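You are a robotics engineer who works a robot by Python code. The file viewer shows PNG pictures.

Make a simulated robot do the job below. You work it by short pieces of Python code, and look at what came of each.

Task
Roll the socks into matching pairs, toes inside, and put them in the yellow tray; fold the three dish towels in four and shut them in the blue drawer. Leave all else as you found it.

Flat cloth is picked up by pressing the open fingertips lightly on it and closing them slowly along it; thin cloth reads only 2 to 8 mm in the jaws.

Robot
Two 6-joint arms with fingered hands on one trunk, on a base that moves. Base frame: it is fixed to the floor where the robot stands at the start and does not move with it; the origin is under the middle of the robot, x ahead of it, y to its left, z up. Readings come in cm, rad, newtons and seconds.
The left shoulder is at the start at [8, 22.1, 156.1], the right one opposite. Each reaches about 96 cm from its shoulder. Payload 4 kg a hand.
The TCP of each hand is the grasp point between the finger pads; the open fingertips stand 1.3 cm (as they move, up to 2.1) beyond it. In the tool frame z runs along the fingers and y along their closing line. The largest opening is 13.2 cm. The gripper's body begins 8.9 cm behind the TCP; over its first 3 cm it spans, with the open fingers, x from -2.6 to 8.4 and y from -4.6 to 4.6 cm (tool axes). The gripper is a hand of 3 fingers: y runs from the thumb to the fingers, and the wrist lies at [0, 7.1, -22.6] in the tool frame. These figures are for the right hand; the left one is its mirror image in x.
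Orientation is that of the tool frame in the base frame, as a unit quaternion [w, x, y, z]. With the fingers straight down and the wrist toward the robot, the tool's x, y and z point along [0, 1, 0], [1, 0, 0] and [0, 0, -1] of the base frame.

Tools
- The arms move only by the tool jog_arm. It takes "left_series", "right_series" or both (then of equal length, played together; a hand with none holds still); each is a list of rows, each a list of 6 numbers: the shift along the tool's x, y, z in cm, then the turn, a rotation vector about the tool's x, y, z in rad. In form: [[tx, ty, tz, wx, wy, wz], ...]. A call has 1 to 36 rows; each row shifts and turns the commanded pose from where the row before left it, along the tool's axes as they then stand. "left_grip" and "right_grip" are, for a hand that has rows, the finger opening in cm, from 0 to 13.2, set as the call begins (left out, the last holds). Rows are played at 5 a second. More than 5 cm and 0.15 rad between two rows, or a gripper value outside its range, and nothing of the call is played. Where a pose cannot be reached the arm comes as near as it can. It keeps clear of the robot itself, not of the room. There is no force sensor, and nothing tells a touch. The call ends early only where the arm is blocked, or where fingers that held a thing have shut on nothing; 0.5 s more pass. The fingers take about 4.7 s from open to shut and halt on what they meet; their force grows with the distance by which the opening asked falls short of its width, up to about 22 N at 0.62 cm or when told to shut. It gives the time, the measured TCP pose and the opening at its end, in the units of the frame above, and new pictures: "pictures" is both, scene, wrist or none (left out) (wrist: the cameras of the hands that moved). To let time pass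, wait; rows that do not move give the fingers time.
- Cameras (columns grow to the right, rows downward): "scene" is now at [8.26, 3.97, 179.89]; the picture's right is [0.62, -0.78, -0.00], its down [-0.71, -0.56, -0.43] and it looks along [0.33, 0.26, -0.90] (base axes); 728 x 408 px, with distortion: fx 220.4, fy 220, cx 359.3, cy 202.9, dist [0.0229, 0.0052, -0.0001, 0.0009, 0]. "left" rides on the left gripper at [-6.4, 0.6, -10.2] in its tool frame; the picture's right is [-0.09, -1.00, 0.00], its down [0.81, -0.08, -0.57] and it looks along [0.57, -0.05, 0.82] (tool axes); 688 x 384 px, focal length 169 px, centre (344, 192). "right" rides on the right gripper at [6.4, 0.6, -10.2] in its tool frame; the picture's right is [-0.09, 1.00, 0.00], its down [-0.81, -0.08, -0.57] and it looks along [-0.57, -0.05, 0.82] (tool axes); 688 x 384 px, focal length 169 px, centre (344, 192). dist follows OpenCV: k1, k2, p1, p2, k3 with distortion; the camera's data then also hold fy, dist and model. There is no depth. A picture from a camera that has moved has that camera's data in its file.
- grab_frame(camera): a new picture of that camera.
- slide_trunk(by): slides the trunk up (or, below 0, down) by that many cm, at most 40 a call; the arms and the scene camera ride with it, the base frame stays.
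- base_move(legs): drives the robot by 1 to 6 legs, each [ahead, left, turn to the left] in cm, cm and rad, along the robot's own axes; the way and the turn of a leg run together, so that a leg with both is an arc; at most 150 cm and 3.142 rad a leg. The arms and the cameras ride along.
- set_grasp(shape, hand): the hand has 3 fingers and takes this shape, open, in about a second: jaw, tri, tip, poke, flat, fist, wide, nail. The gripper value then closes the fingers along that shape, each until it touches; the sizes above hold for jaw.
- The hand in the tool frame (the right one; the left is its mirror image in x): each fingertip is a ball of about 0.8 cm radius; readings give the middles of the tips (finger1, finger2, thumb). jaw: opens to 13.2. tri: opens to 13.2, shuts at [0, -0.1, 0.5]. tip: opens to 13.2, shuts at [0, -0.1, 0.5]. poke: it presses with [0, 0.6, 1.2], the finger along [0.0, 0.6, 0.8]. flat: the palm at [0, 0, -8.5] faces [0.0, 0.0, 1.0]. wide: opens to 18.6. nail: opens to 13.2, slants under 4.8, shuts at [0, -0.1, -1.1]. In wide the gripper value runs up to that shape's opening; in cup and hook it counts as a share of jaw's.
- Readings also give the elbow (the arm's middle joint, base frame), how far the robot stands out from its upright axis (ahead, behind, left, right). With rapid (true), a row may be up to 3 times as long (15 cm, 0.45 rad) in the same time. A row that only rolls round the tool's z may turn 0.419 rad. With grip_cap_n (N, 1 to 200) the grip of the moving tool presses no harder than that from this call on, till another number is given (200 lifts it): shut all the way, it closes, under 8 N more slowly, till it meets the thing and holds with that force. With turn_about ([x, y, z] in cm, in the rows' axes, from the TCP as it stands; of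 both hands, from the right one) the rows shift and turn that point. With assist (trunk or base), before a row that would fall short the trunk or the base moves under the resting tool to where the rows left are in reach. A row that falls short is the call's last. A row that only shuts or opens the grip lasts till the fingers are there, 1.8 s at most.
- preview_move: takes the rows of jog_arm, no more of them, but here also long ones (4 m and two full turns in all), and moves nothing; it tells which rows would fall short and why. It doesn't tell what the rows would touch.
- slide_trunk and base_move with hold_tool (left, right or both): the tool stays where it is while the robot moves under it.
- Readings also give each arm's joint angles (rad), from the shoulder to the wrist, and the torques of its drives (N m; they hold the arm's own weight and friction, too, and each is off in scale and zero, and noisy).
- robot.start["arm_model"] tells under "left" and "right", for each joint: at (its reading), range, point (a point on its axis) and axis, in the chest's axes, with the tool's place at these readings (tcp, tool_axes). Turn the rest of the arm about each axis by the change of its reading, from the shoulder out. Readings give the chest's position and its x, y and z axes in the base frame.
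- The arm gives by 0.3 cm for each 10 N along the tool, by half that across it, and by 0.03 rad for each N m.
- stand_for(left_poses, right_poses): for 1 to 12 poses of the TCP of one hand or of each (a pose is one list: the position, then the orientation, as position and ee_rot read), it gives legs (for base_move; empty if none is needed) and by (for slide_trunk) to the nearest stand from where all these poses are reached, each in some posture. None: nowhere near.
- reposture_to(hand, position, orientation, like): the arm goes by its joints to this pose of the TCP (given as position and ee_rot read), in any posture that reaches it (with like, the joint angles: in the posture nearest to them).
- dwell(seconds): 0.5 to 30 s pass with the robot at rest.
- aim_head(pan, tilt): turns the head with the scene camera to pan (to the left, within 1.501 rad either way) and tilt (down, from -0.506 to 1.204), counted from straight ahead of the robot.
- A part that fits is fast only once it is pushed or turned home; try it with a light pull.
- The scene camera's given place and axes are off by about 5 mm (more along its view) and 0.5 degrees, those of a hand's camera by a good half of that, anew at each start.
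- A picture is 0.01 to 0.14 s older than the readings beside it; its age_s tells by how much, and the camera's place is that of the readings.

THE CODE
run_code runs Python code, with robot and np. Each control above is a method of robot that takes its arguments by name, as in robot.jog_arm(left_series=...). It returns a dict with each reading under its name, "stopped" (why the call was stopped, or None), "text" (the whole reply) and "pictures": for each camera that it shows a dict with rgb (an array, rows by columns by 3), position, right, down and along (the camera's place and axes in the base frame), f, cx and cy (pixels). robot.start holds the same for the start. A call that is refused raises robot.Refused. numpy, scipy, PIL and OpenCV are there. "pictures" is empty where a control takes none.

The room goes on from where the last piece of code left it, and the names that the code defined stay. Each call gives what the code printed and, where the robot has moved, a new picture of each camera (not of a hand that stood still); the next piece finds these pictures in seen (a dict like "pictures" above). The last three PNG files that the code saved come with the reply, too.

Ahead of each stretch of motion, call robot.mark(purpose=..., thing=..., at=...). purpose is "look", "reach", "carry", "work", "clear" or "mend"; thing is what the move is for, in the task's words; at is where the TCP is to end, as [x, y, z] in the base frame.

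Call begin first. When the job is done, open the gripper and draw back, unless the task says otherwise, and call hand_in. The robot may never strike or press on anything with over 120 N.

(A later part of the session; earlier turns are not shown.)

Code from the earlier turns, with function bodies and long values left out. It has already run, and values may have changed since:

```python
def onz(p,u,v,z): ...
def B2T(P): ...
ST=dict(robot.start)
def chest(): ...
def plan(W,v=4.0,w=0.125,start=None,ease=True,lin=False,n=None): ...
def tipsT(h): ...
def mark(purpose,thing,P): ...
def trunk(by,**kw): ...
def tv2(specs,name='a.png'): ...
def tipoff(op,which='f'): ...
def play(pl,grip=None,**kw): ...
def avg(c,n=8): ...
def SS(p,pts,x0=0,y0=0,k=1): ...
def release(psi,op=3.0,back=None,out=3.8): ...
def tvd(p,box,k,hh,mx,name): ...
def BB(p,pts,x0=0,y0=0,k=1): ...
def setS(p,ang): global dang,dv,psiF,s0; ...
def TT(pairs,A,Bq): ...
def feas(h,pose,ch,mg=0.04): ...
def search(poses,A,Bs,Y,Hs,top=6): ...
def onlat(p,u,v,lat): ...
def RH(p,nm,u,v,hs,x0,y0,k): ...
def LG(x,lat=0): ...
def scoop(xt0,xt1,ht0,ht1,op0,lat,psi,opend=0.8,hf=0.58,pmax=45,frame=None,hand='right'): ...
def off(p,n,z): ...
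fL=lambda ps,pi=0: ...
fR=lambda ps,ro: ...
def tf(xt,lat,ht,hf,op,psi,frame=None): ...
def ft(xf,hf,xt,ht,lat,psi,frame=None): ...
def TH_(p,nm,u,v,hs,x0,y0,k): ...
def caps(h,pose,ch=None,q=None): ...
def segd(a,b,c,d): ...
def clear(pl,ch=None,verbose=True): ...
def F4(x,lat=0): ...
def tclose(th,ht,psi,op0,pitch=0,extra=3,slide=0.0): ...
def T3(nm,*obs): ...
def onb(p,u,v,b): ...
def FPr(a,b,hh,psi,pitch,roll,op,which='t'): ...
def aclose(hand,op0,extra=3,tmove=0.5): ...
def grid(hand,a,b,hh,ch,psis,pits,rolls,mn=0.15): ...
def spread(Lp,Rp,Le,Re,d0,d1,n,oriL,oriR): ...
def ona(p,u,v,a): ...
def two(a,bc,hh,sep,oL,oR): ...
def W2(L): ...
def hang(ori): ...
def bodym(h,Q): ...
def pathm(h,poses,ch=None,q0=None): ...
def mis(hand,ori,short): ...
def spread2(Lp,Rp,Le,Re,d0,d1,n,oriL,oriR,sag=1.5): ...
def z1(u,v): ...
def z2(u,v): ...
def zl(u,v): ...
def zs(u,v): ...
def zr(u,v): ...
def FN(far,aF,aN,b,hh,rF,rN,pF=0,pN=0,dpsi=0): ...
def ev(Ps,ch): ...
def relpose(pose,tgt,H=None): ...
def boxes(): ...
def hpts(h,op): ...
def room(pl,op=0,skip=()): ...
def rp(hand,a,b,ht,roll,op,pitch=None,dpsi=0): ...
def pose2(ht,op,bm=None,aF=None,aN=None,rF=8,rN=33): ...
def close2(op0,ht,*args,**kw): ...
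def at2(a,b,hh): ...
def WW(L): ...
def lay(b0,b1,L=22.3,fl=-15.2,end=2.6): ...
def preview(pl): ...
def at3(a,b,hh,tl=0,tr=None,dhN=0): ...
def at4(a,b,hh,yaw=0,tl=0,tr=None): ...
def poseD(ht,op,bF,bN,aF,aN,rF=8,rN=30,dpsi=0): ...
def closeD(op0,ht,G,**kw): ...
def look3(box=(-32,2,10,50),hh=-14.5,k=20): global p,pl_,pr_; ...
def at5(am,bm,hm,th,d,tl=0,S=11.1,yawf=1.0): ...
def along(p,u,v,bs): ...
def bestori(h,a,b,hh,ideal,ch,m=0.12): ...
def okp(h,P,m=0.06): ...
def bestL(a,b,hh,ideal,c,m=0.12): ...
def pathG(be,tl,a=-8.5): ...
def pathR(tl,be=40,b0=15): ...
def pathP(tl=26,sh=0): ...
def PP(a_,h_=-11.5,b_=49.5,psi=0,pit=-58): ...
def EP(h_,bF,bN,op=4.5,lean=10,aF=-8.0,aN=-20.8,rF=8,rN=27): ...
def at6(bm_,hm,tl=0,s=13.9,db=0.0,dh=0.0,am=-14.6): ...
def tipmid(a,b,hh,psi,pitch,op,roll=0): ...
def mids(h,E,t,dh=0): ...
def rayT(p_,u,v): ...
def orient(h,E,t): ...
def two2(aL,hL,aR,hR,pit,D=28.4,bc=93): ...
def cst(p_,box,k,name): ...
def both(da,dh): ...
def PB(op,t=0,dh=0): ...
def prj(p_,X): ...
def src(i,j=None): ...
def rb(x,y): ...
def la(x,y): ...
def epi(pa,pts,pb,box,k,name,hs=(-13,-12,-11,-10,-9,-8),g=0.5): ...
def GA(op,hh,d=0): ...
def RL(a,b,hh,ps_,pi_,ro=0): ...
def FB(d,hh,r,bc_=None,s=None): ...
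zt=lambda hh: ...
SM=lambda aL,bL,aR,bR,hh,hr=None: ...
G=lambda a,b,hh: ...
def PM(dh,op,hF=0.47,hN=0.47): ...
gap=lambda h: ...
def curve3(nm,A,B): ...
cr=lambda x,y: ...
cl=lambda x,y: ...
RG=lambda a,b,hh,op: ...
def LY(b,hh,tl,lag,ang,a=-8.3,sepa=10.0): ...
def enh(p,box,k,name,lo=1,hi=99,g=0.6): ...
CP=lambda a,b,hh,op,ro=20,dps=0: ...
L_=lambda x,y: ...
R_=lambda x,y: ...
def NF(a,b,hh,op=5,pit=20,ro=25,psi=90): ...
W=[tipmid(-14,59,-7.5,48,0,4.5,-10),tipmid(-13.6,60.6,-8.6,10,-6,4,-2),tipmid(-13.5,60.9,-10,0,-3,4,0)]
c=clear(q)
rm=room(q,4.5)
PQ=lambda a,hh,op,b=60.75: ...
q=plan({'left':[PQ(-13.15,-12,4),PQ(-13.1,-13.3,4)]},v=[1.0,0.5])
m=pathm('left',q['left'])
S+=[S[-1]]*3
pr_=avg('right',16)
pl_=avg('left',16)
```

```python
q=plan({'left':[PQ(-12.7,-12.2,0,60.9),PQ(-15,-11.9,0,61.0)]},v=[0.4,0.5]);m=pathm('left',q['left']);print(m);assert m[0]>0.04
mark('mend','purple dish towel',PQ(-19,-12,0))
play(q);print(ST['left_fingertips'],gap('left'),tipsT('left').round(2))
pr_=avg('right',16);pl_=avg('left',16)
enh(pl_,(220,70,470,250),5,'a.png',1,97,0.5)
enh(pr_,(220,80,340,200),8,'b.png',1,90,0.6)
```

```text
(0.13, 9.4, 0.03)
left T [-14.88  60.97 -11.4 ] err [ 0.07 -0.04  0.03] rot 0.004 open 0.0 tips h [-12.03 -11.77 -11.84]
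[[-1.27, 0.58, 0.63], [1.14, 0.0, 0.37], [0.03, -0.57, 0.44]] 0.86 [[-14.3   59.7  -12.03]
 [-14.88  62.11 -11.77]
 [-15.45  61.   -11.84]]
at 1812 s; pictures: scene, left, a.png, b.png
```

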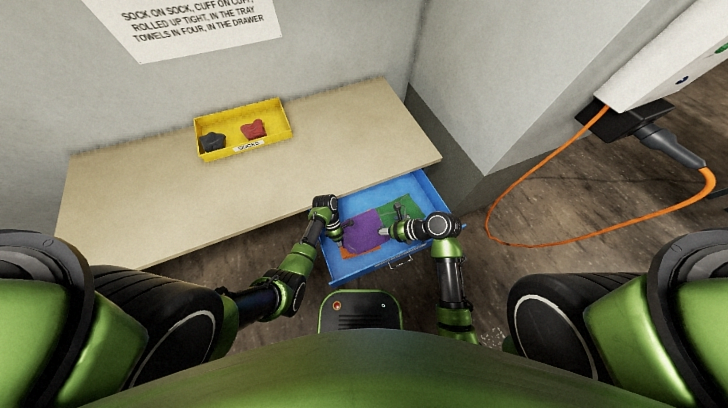

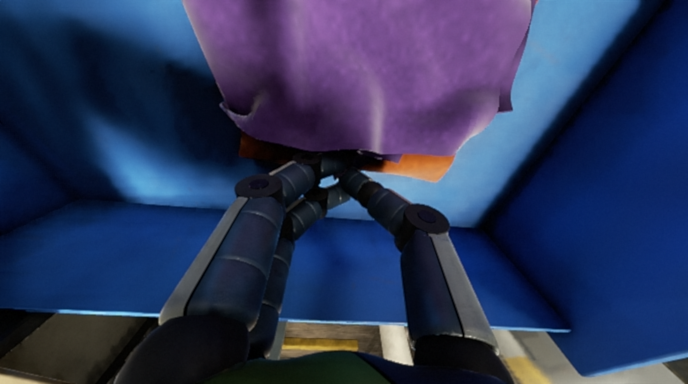

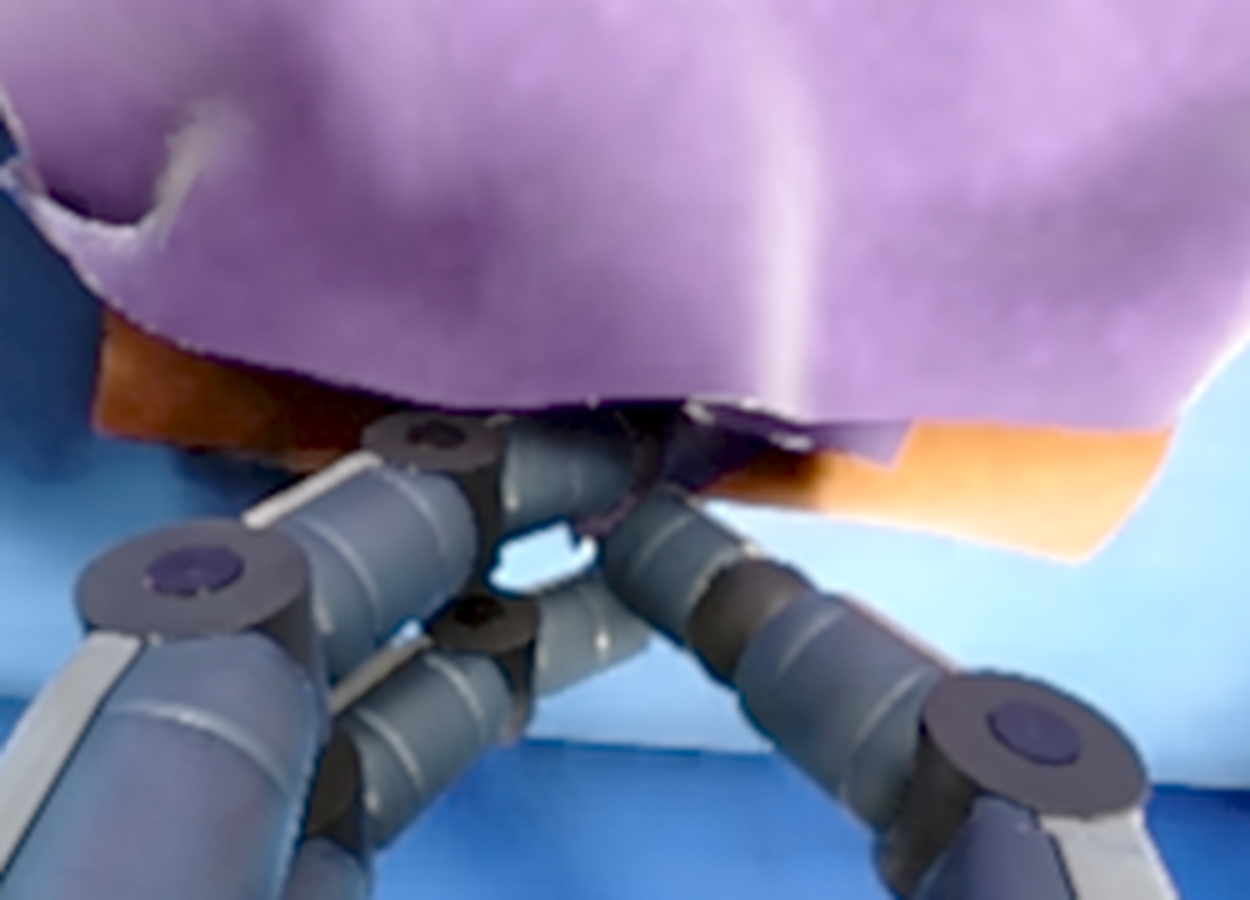

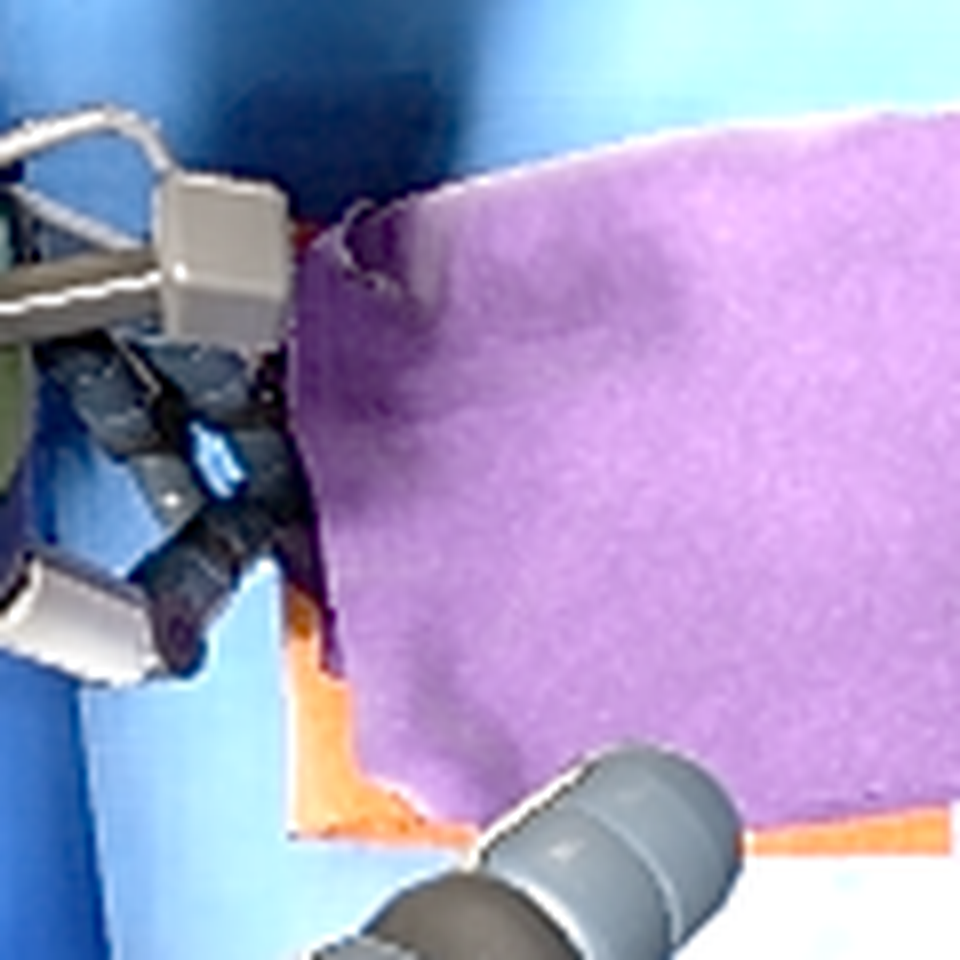

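```python
q=plan({'left':[PQ(-16.5,-12.1,0,61.0),PQ(-16.7,-13.1,0,60.8)]},v=[0.5,0.4])
S=[PQ(-16.7-0.28*k,-13.15-0.02*k,min(4.6,0.56*k),60.8-0.03*k) for k in range(1,9)];S+=[S[-1]]
q3=plan({'left':[PQ(-19.2,-11.5,4.6,60.9),tipmid(-18.5,60.5,-8,6,-8,4.6,0)]},v=[0.8,1.5],start={'left':S[-1]})
m=pathm('left',q['left']+S+q3['left']);print(m,clear(q3),room({'left':S},4.6));assert m[0]>0.04
mark('mend','purple dish towel',S[-1])
play(q);play({'left':S},grip={'left':4.6});print(tipsT('left').round(2))
mark('clear','purple dish towel',q3['left'][-1])
play(q3)
pr_=avg('right',16);pl_=avg('left',16);ps=avg('scene',16)
enh(pl_,(180,0,520,250),4,'a.png',1,97,0.5)
enh(pr_,(220,70,400,210),7,'b.png',1,90,0.6)
tv2([(pl_,(-29,-2,48,66),30,-12.8,0.55),(pr_,(-29,-2,48,66),30,-12.8,0.5)],'c.png')
```

```text
clearance (np.float64(11.0), 5, 'wrist', 'fing')
(0.13, 2.7, 0.09) (np.float64(11.0), 5, 'wrist', 'fing') [('left', (1.1, 8, 'tip', 'floor'))]
left T [-16.65  60.81 -12.57] err [-0.    0.01  0.06] rot 0.006 open 0.0 tips h [-13.19 -12.95 -13.01]
left T [-18.82  60.54 -12.81] err [ 0.07 -0.03  0.03] rot 0.006 open 4.55 tips h [-13.33 -13.23 -13.16]
[[-15.73  59.4  -13.33]
 [-15.69  61.75 -13.23]
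 [-22.02  60.42 -13.16]]
left T [-18.5   60.45  -7.45] err [ 0.01 -0.05  0.07] rot 0.004 open 4.58 tips h [-7.55 -7.43 -8.24]
at 1817 s; pictures: scene, left, a.png, b.png, c.png
```

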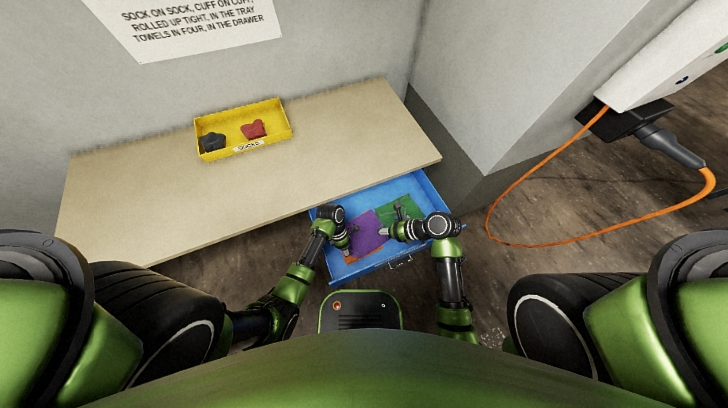

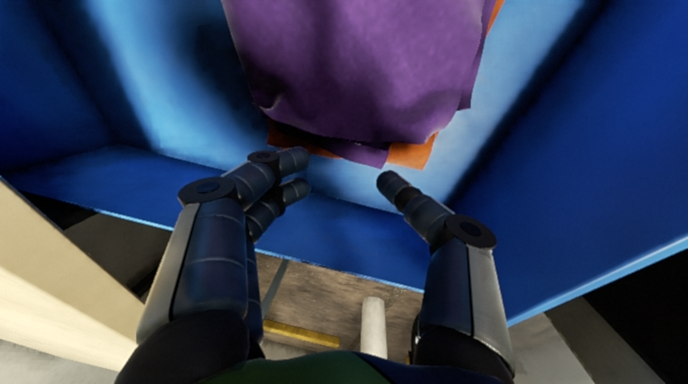

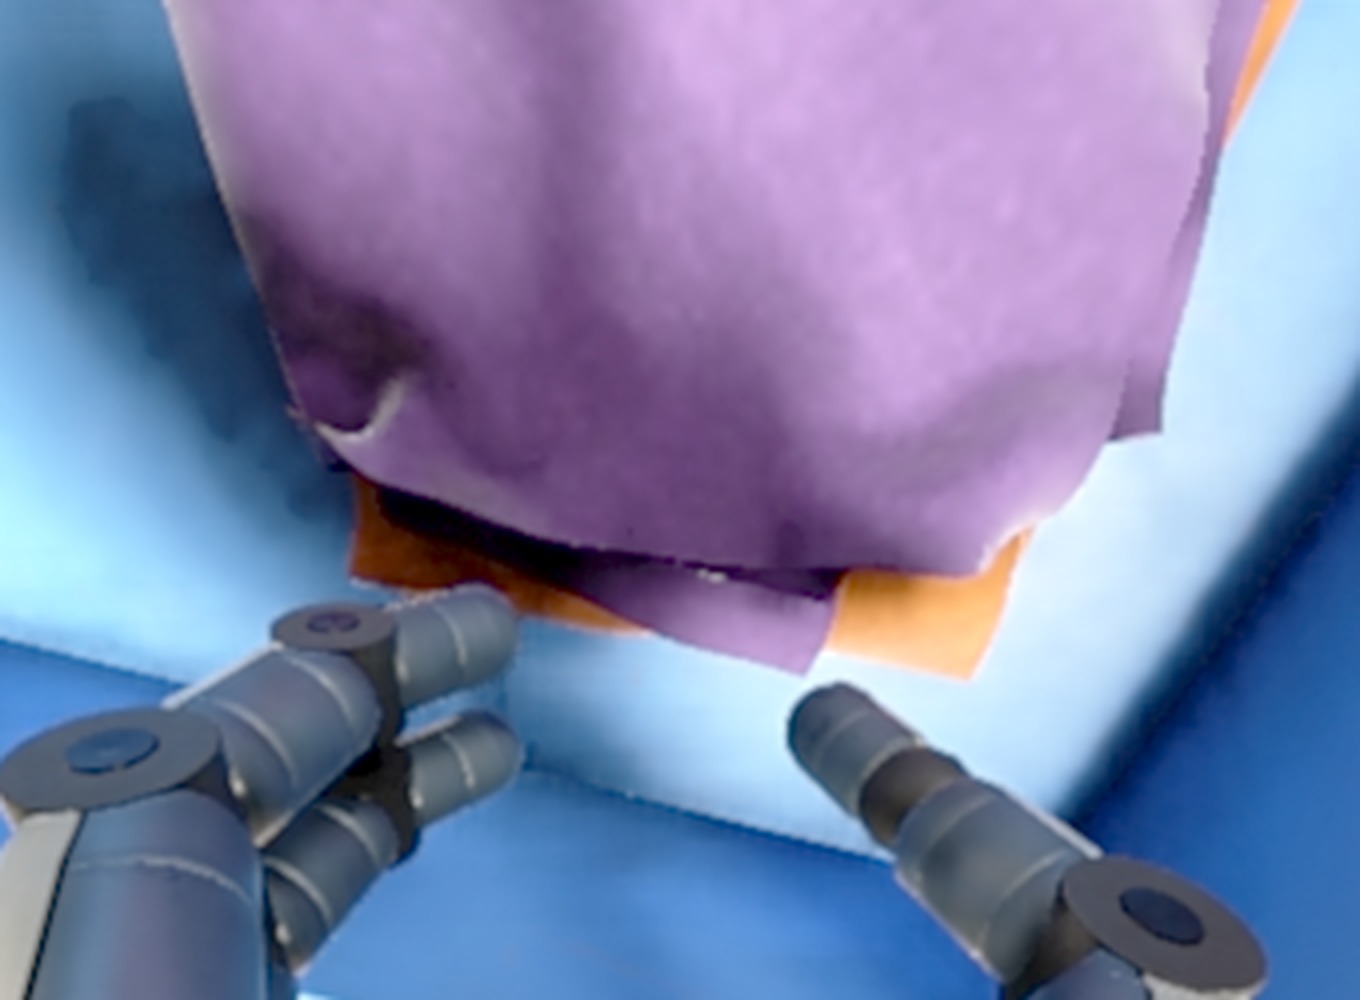

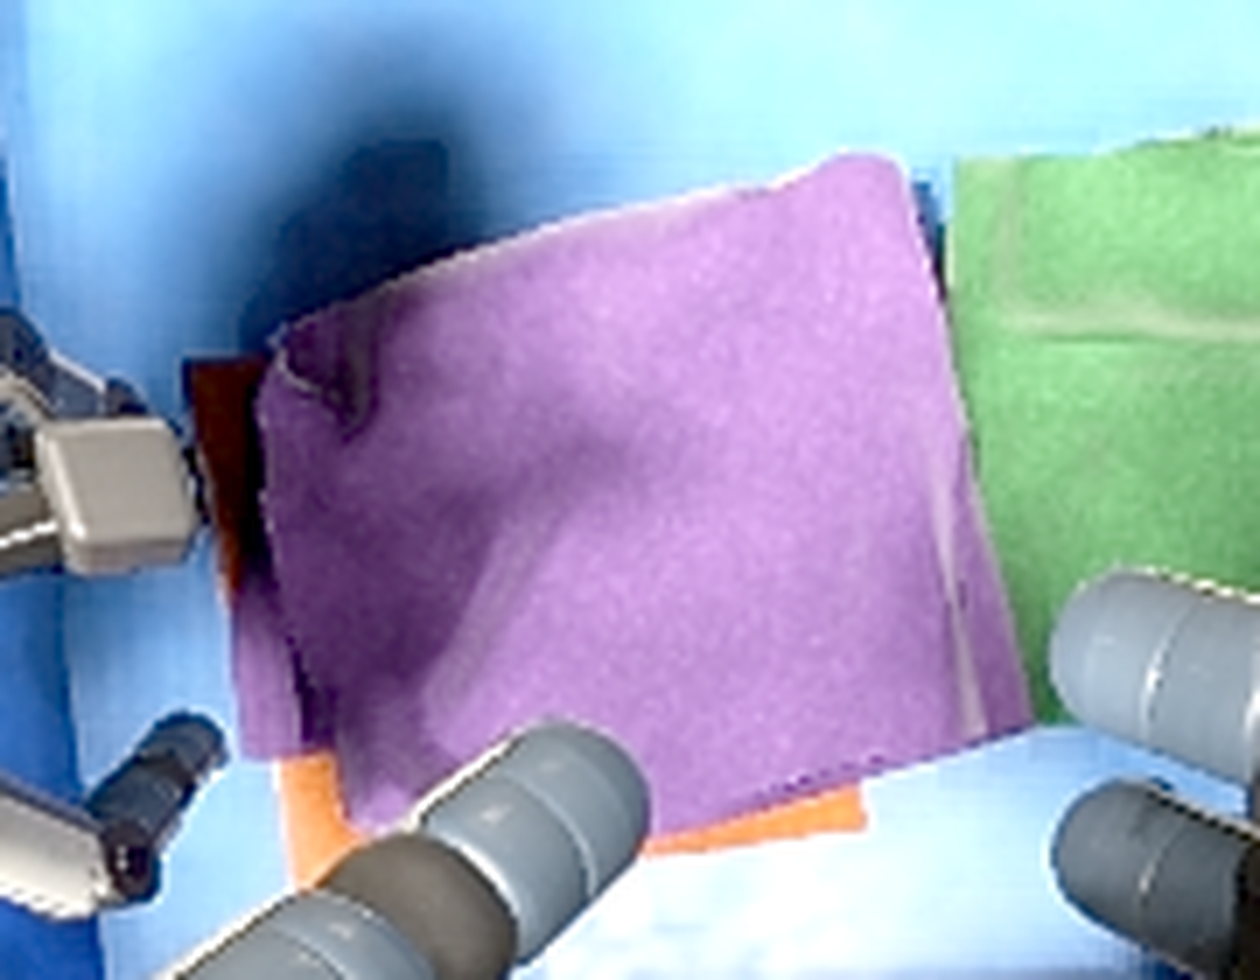

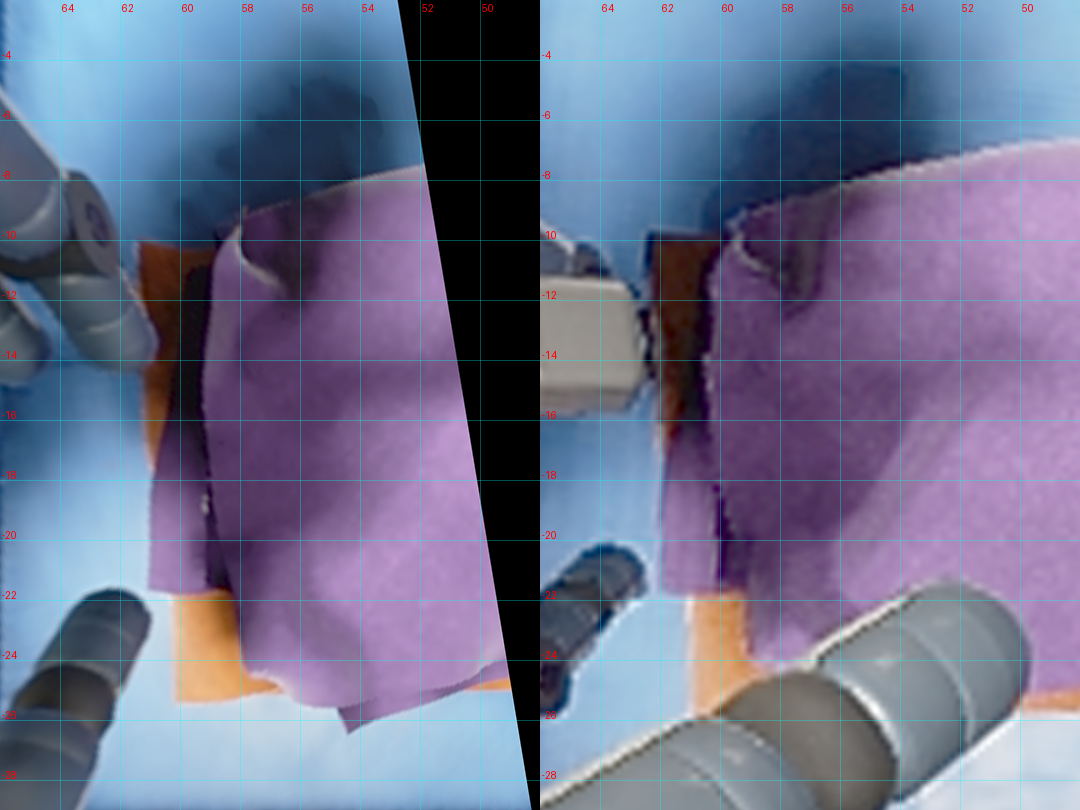

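```python
ps=avg('scene',40)
L_=lambda x,y:(180+x/4,y/4);R_=lambda x,y:(220+x/7,70+y/7)
T3('B_i',(pl_,*L_(805,675)),(pr_,*R_(242,757)))
T3('T_i',(pl_,*L_(835,598)),(pr_,*R_(300,750)))
for nm,x,y in [('B_o',1162,432),('T_o a',980,573),('T_o b',1075,500)]:
    print(nm,[B2T(onz(pl_,*L_(x,y),zt(hh))).round(1).tolist() for hh in (-11.5,-12.5,-13.5)])
tv2([(ps,(-33,-2,34,68),30,-12.5,0.7)],'c.png')
enh(ps,(335,205,395,270),16,'a.png',1,99,0.8)
```

```text
B_i [-21.7  61.1 -12. ] [0.38 0.38]
T_i [-21.6  58.7 -10.9] [0.41 0.41]
B_o [[-25.9, 54.4, -11.5], [-26.4, 54.4, -12.5], [-26.9, 54.4, -13.5]]
T_o a [[-24.1, 57.4, -11.5], [-24.4, 57.6, -12.5], [-24.8, 57.9, -13.5]]
T_o b [[-25.1, 55.7, -11.5], [-25.5, 55.8, -12.5], [-26.0, 56.0, -13.5]]
at 1817 s; pictures: c.png, a.png
```

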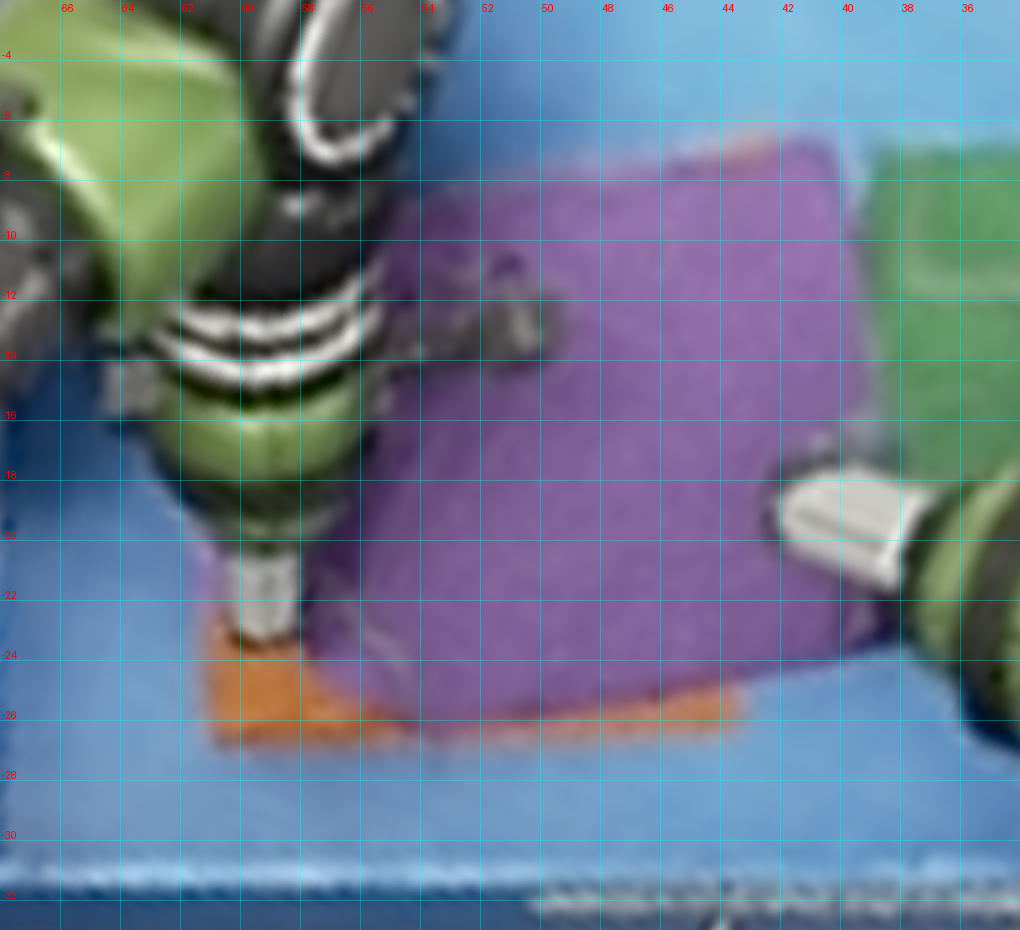

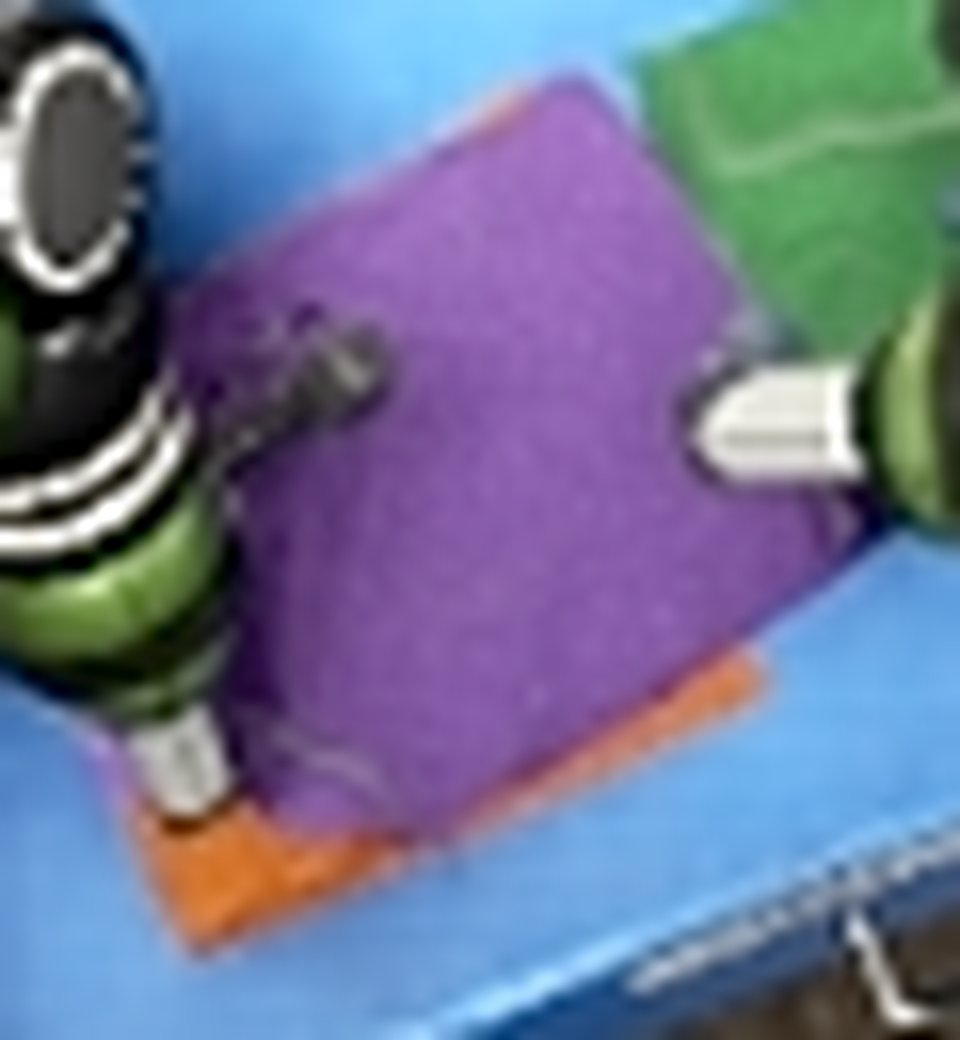

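```python
q=plan({'left':[PQ(-18.3,-11.3,3.6,61.15),PQ(-18.25,-13.3,3.6,60.85)]},v=[1.2,0.5]);m=pathm('left',q['left']);print(m);assert m[0]>0.04
mark('mend','purple dish towel',PQ(-18,-13,0))
play(q,grip={'left':3.6});print(tipsT('left').round(2))
S=[PQ(-18.25+0.04*k,-13.3+0.05*max(0,k-3),max(0,3.6-0.56*k),60.8) for k in range(1,8)];S+=[S[-1]]*3
play({'left':S},grip={'left':0},grip_cap_n=14);print(ST['left_fingertips'],gap('left'),tipsT('left').round(2))
pr_=avg('right',16);pl_=avg('left',16)
enh(pl_,(220,70,470,250),5,'a.png',1,97,0.5)
enh(pr_,(220,100,340,220),8,'b.png',1,90,0.6)
```

```text
(0.13, 3.3, 0.08)
left T [-18.19  60.84 -12.77] err [ 0.01 -0.01  0.06] rot 0.006 open 3.72 tips h [-13.25 -13.32 -13.21]
[[-15.58  59.66 -13.25]
 [-15.72  62.01 -13.32]
 [-20.82  60.84 -13.21]]
left T [-17.87  60.73 -12.57] err [ 0.04 -0.08  0.06] rot 0.006 open 0.0 tips h [-13.15 -13.13 -13.01]
[[-1.28, 0.64, 0.57], [1.16, 0.05, 0.56], [0.03, -0.47, 0.44]] 0.81 [[-17.23  59.45 -13.15]
 [-17.82  61.89 -13.13]
 [-18.34  60.76 -13.01]]
at 1823 s; pictures: scene, left, a.png, b.png
```

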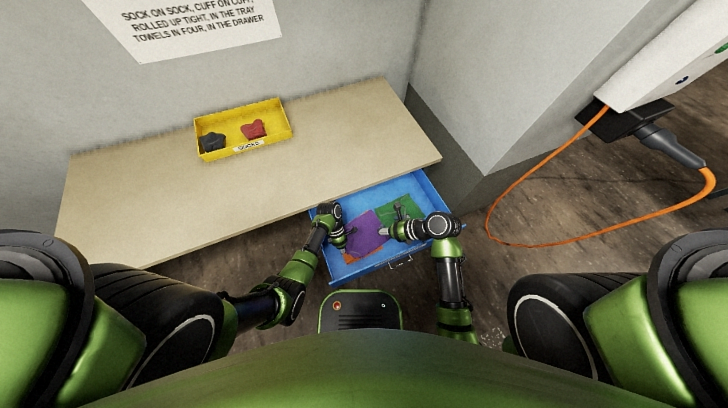

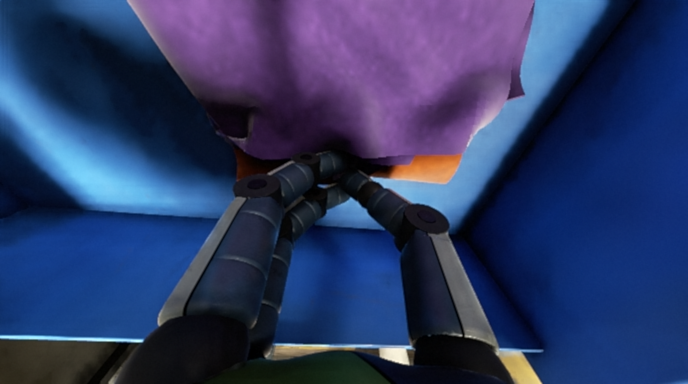

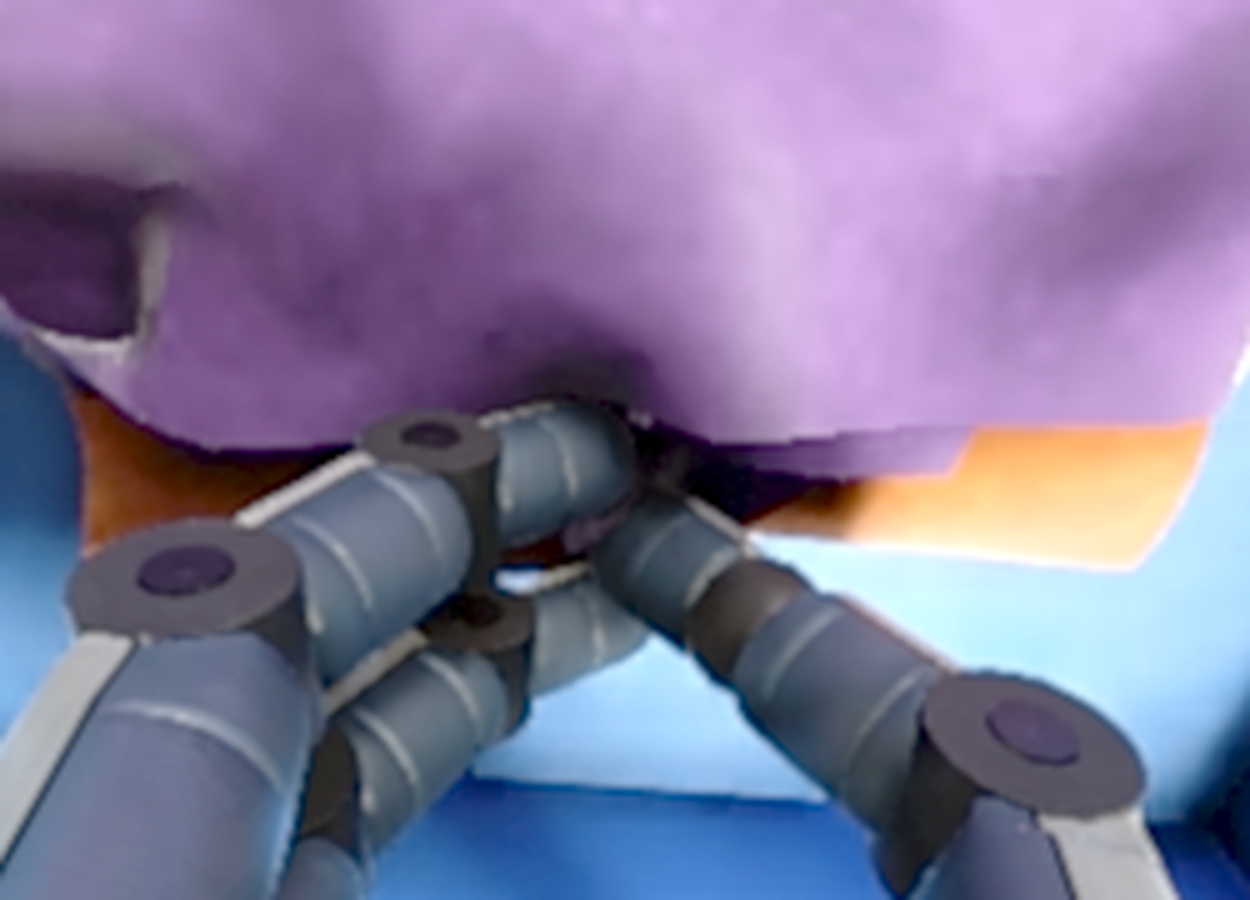

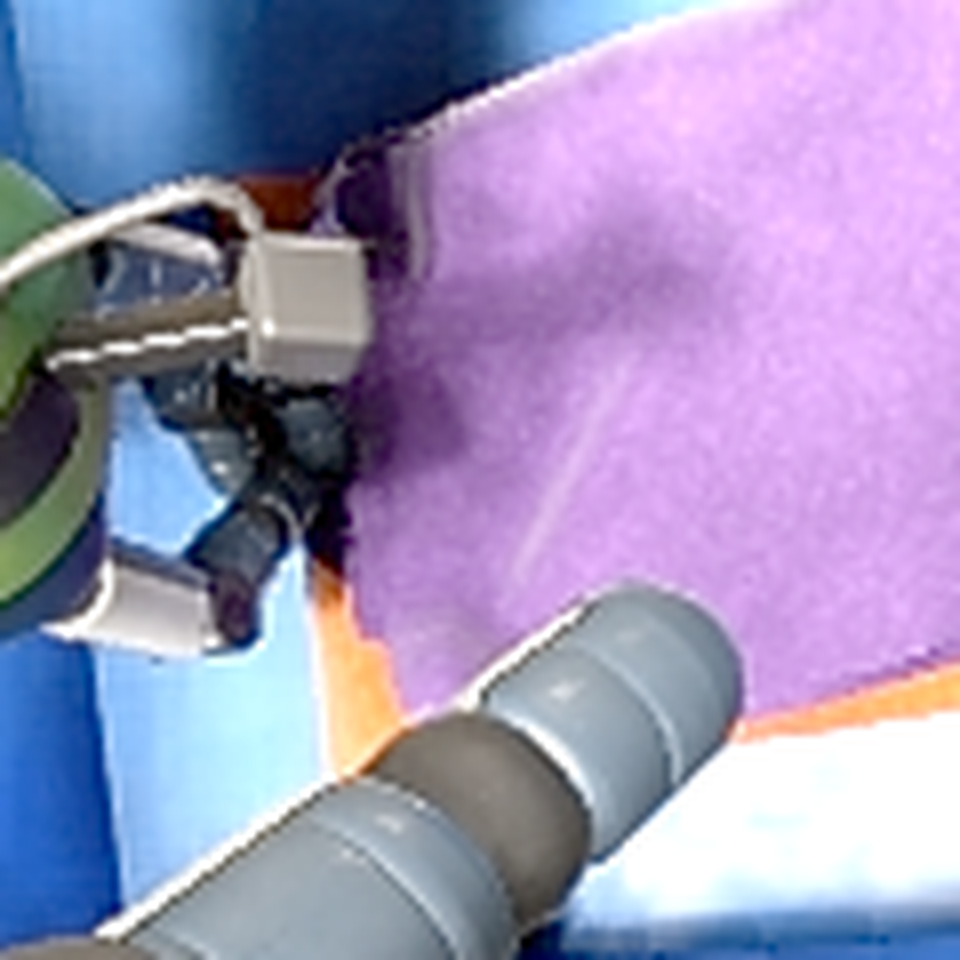

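```python
q=plan({'left':[PQ(-18.2,-12.2,0,60.7),PQ(-20.2,-12.0,0,59.7),PQ(-20.5,-12.8,0,59.4)]},v=[0.4,0.5,0.4])
S=[PQ(-20.5-0.25*k,-12.85-0.02*k,min(4.0,0.56*k),59.4-0.05*k) for k in range(1,8)];S+=[S[-1]]
q3=plan({'left':[PQ(-22.2,-11.2,4,59.6),tipmid(-20,60,-6.5,22,-8,4,0)]},v=[0.8,1.5],start={'left':S[-1]})
m=pathm('left',q['left']+S+q3['left']);c=clear(q3);print(m,clear({'left':S}),room({'left':S},4),room({'left':S},4,skip=(('tip','floor'),('kn','floor'),('th','floor'))));assert m[0]>0.04 and c[0]>1
mark('mend','purple dish towel',S[-1])
play(q);play({'left':S},grip={'left':4.0});print(tipsT('left').round(2))
mark('clear','purple dish towel',q3['left'][-1])
play(q3)
pr_=avg('right',16);pl_=avg('left',16);ps=avg('scene',16)
enh(pl_,(180,0,520,250),4,'a.png',1,97,0.5)
enh(pr_,(220,70,400,210),7,'b.png',1,90,0.6)
tv2([(pl_,(-31,-4,48,66),30,-12.8,0.55),(ps,(-31,-4,36,66),30,-12.8,0.6)],'c.png')
```

```text
clearance (np.float64(9.5), 6, 'wrist', 'fing')
clearance (np.float64(10.5), 7, 'wrist', 'fing')
(0.15, 2.9, 0.11) (np.float64(10.5), 7, 'wrist', 'fing') [('left', (1.4, 7, 'tip', 'floor'))] [('left', (3.3, 6, 'th', 'panel'))]
left T [-20.37  59.35 -12.27] err [ 0.07 -0.05  0.06] rot 0.006 open 0.0 tips h [-12.85 -12.83 -12.71]
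left T [-22.11  58.98 -12.45] err [ 0.08 -0.08  0.06] rot 0.004 open 3.95 tips h [-12.9  -13.02 -12.83]
[[-19.27  57.77 -12.9 ]
 [-19.32  60.21 -13.02]
 [-25.03  59.   -12.83]]
left T [-20.01  59.95  -5.94] err [-0.   -0.04  0.08] rot 0.004 open 3.95 tips h [-5.99 -6.01 -6.73]
at 1830 s; pictures: scene, left, a.png, b.png, c.png
```

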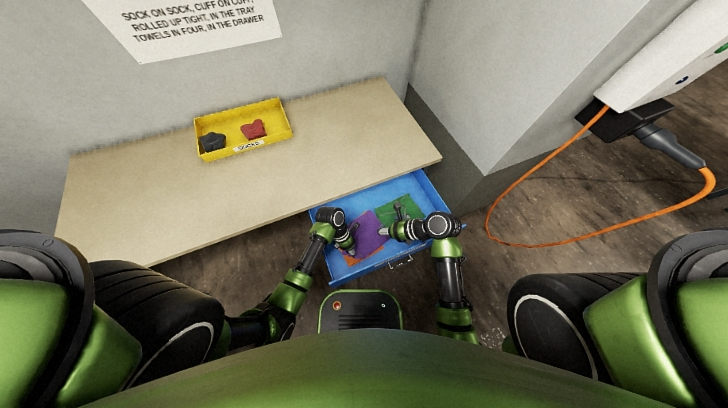

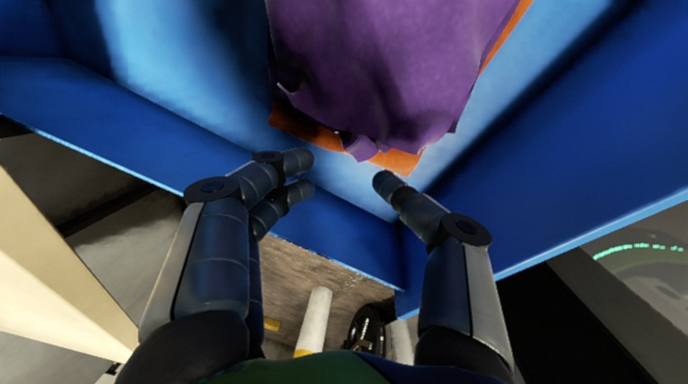

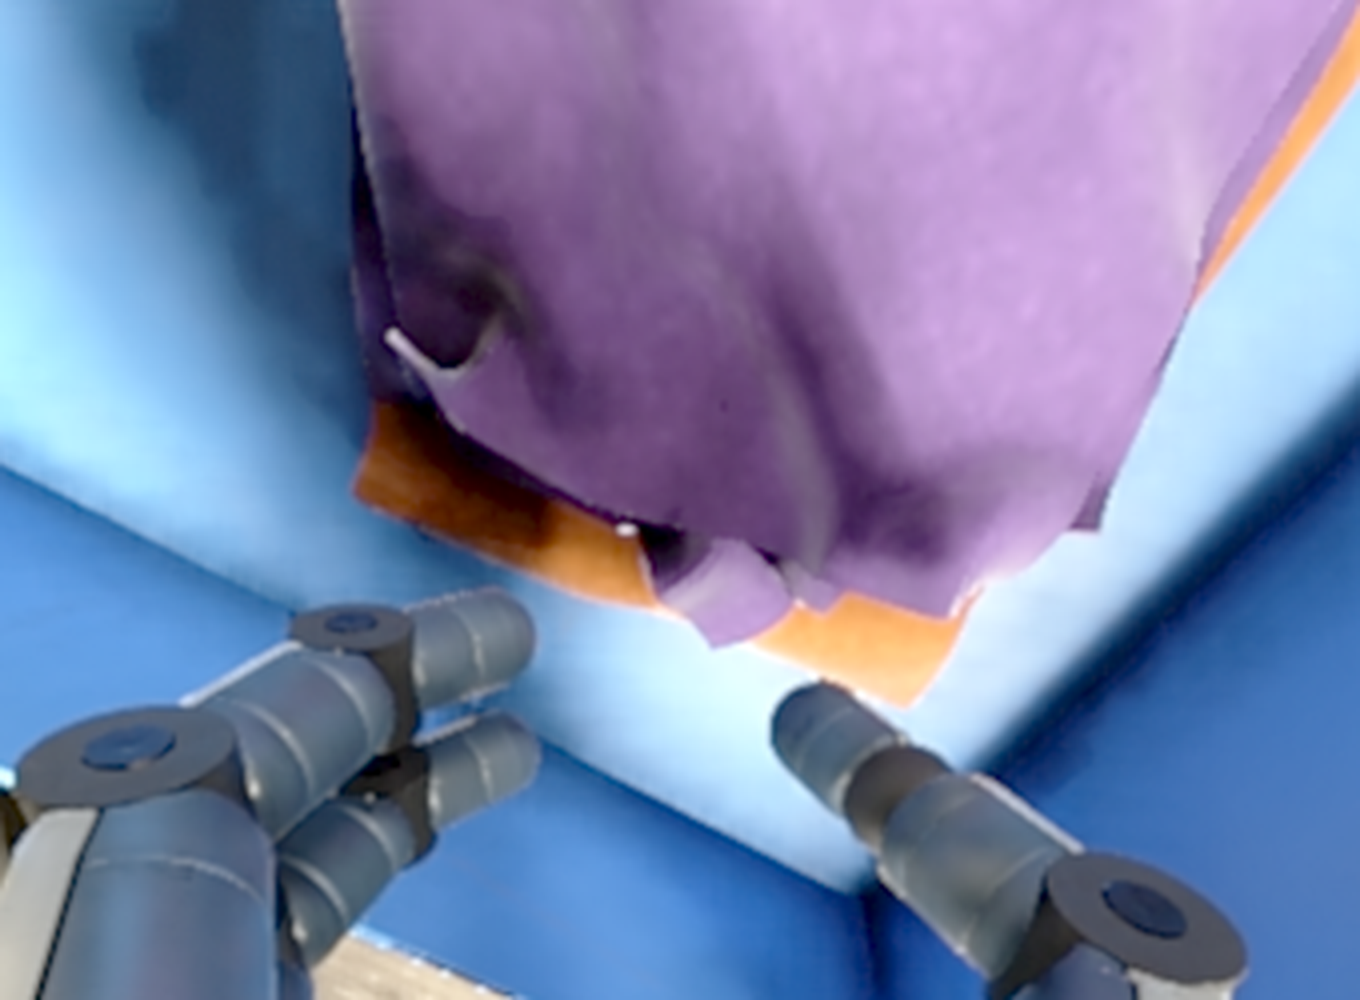

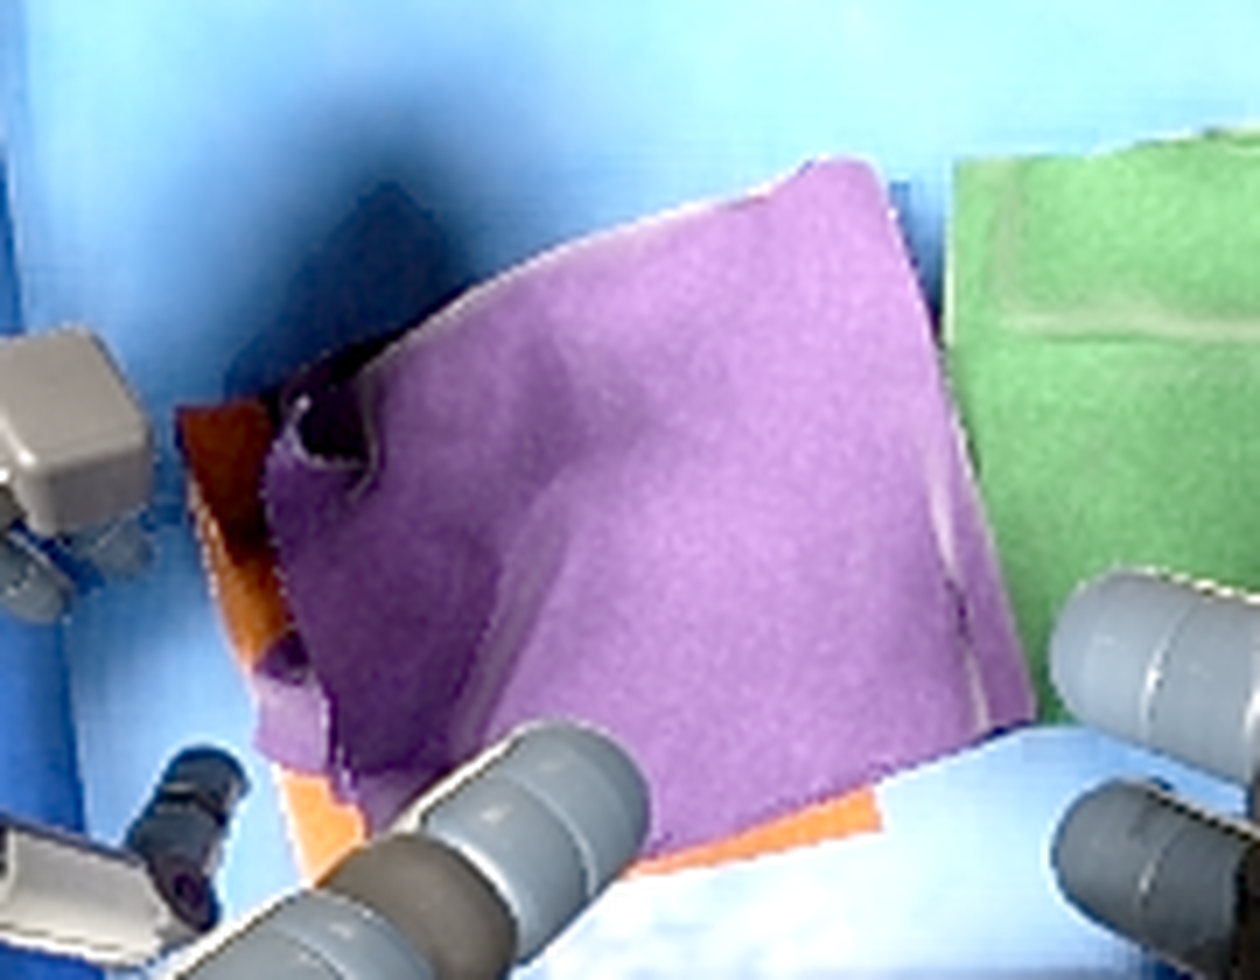

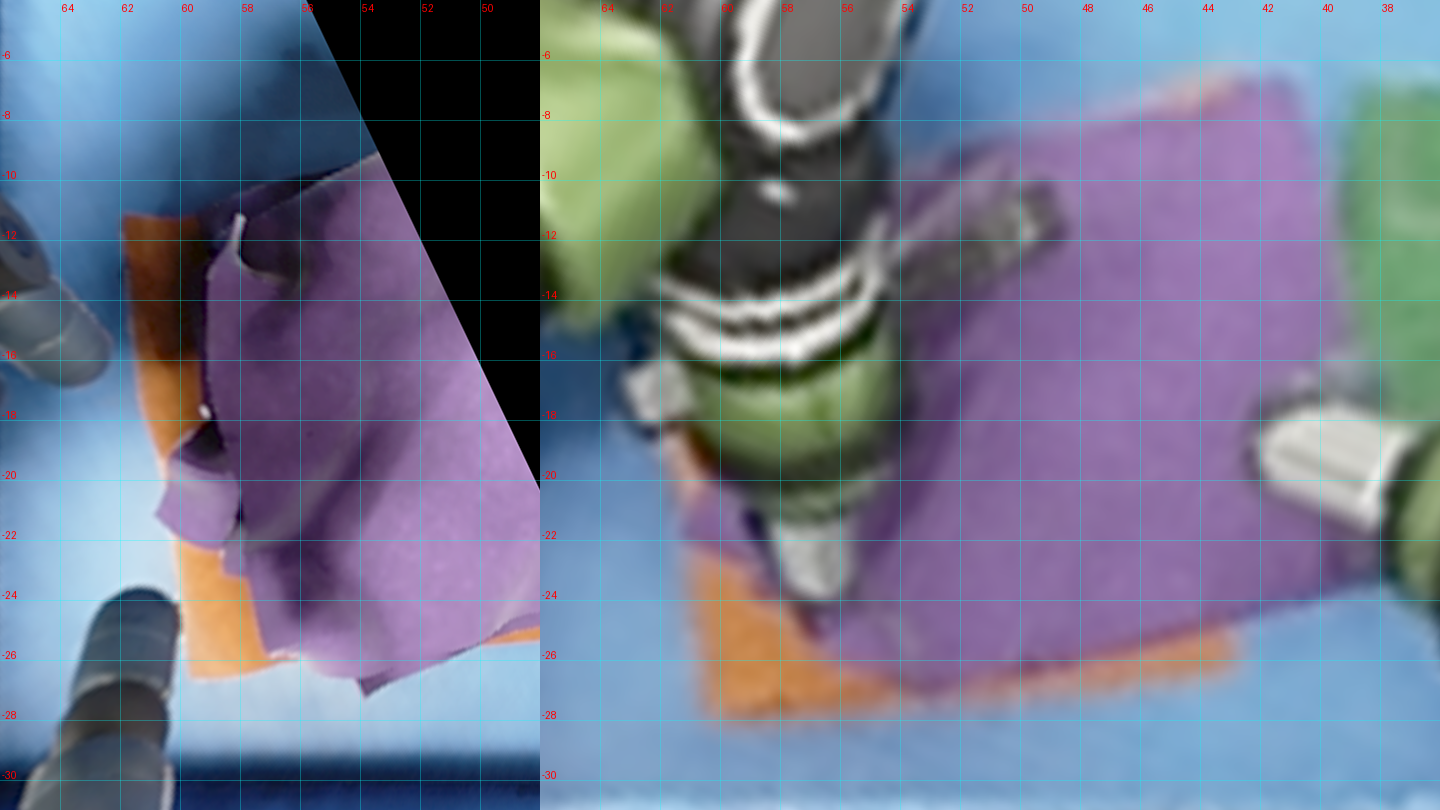

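```python
L_=lambda x,y:(180+x/4,y/4);R_=lambda x,y:(220+x/7,70+y/7)
T3('B_i corner',(pl_,*L_(713,648)),(pr_,*R_(255,748)))
T3('hump edge',(pl_,*L_(660,600)),(pr_,*R_(255,678)))
T3('back',(pl_,*L_(638,535)),(pr_,*R_(290,632)))
T3('T_i',(pl_,*L_(826,613)),(pr_,*R_(333,800)))
T3('orange far',(pl_,*L_(353,492)),(pr_,*R_(178,410)))
enh(pl_,(325,115,405,185),14,'a.png',1,97,0.6)
ch=chest()
for psi in (45,60,75,90):
    for pit in (12,20):
        Ps=[NF(-17.8,59.8,-9,5,pit,22,psi),NF(-17.8,59.8,-12.7,5,pit,22,psi),NF(-24.5,59,-12.8,5,pit,22,psi)]
        print(psi,pit,[round(float(feas('left',P,ch)),2) for P in Ps],room({'left':Ps},5,skip=(('tip','floor'),('kn','floor'),('th','floor')))[0][1],clear({'left':Ps},verbose=False)[0],B2T(Ps[1][0]+Ps[1][1]@tipoff(5,'t')).round(1))
```

```text
B_i corner [-21.4  61.1 -12.7] [0.34 0.34]
hump edge [-19.5  59.9 -10.9] [0.35 0.35]
back [-18.4  58.5 -10.2] [0.27 0.27]
T_i [-23.2  58.5 -11.8] [0.32 0.32]
orange far [-13.4  59.3  -7.3] [0.17 0.17]
45 12 [0.39, 0.37, 0.59] (0.3, 2, 'th', 'panel') 14.2 [-21.6  54.5 -10.8]
45 20 [0.33, 0.32, 0.46] (1.0, 2, 'th', 'panel') 15.5 [-21.3  54.7  -9.9]
60 12 [0.47, 0.44, 0.57] (1.1, 2, 'body', 'panel') 14.2 [-20.1  53.7 -10.8]
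60 20 [0.37, 0.36, 0.6] (1.9, 2, 'body', 'panel') 15.9 [-19.9  54.   -9.9]
75 12 [0.52, 0.47, 0.23] (1.4, 2, 'body', 'panel') 12.8 [-18.4  53.3 -10.8]
75 20 [0.49, 0.46, 0.34] (1.7, 2, 'body', 'panel') 15.1 [-18.3  53.7  -9.9]
90 12 [0.23, 0.15, -0.04] (1.4, 2, 'body', 'panel') 11.1 [-16.7  53.4 -10.8]
90 20 [0.24, 0.21, -0.08] (1.3, 2, 'body', 'panel') 13.8 [-16.7  53.7  -9.9]
at 1830 s; pictures: a.png
```

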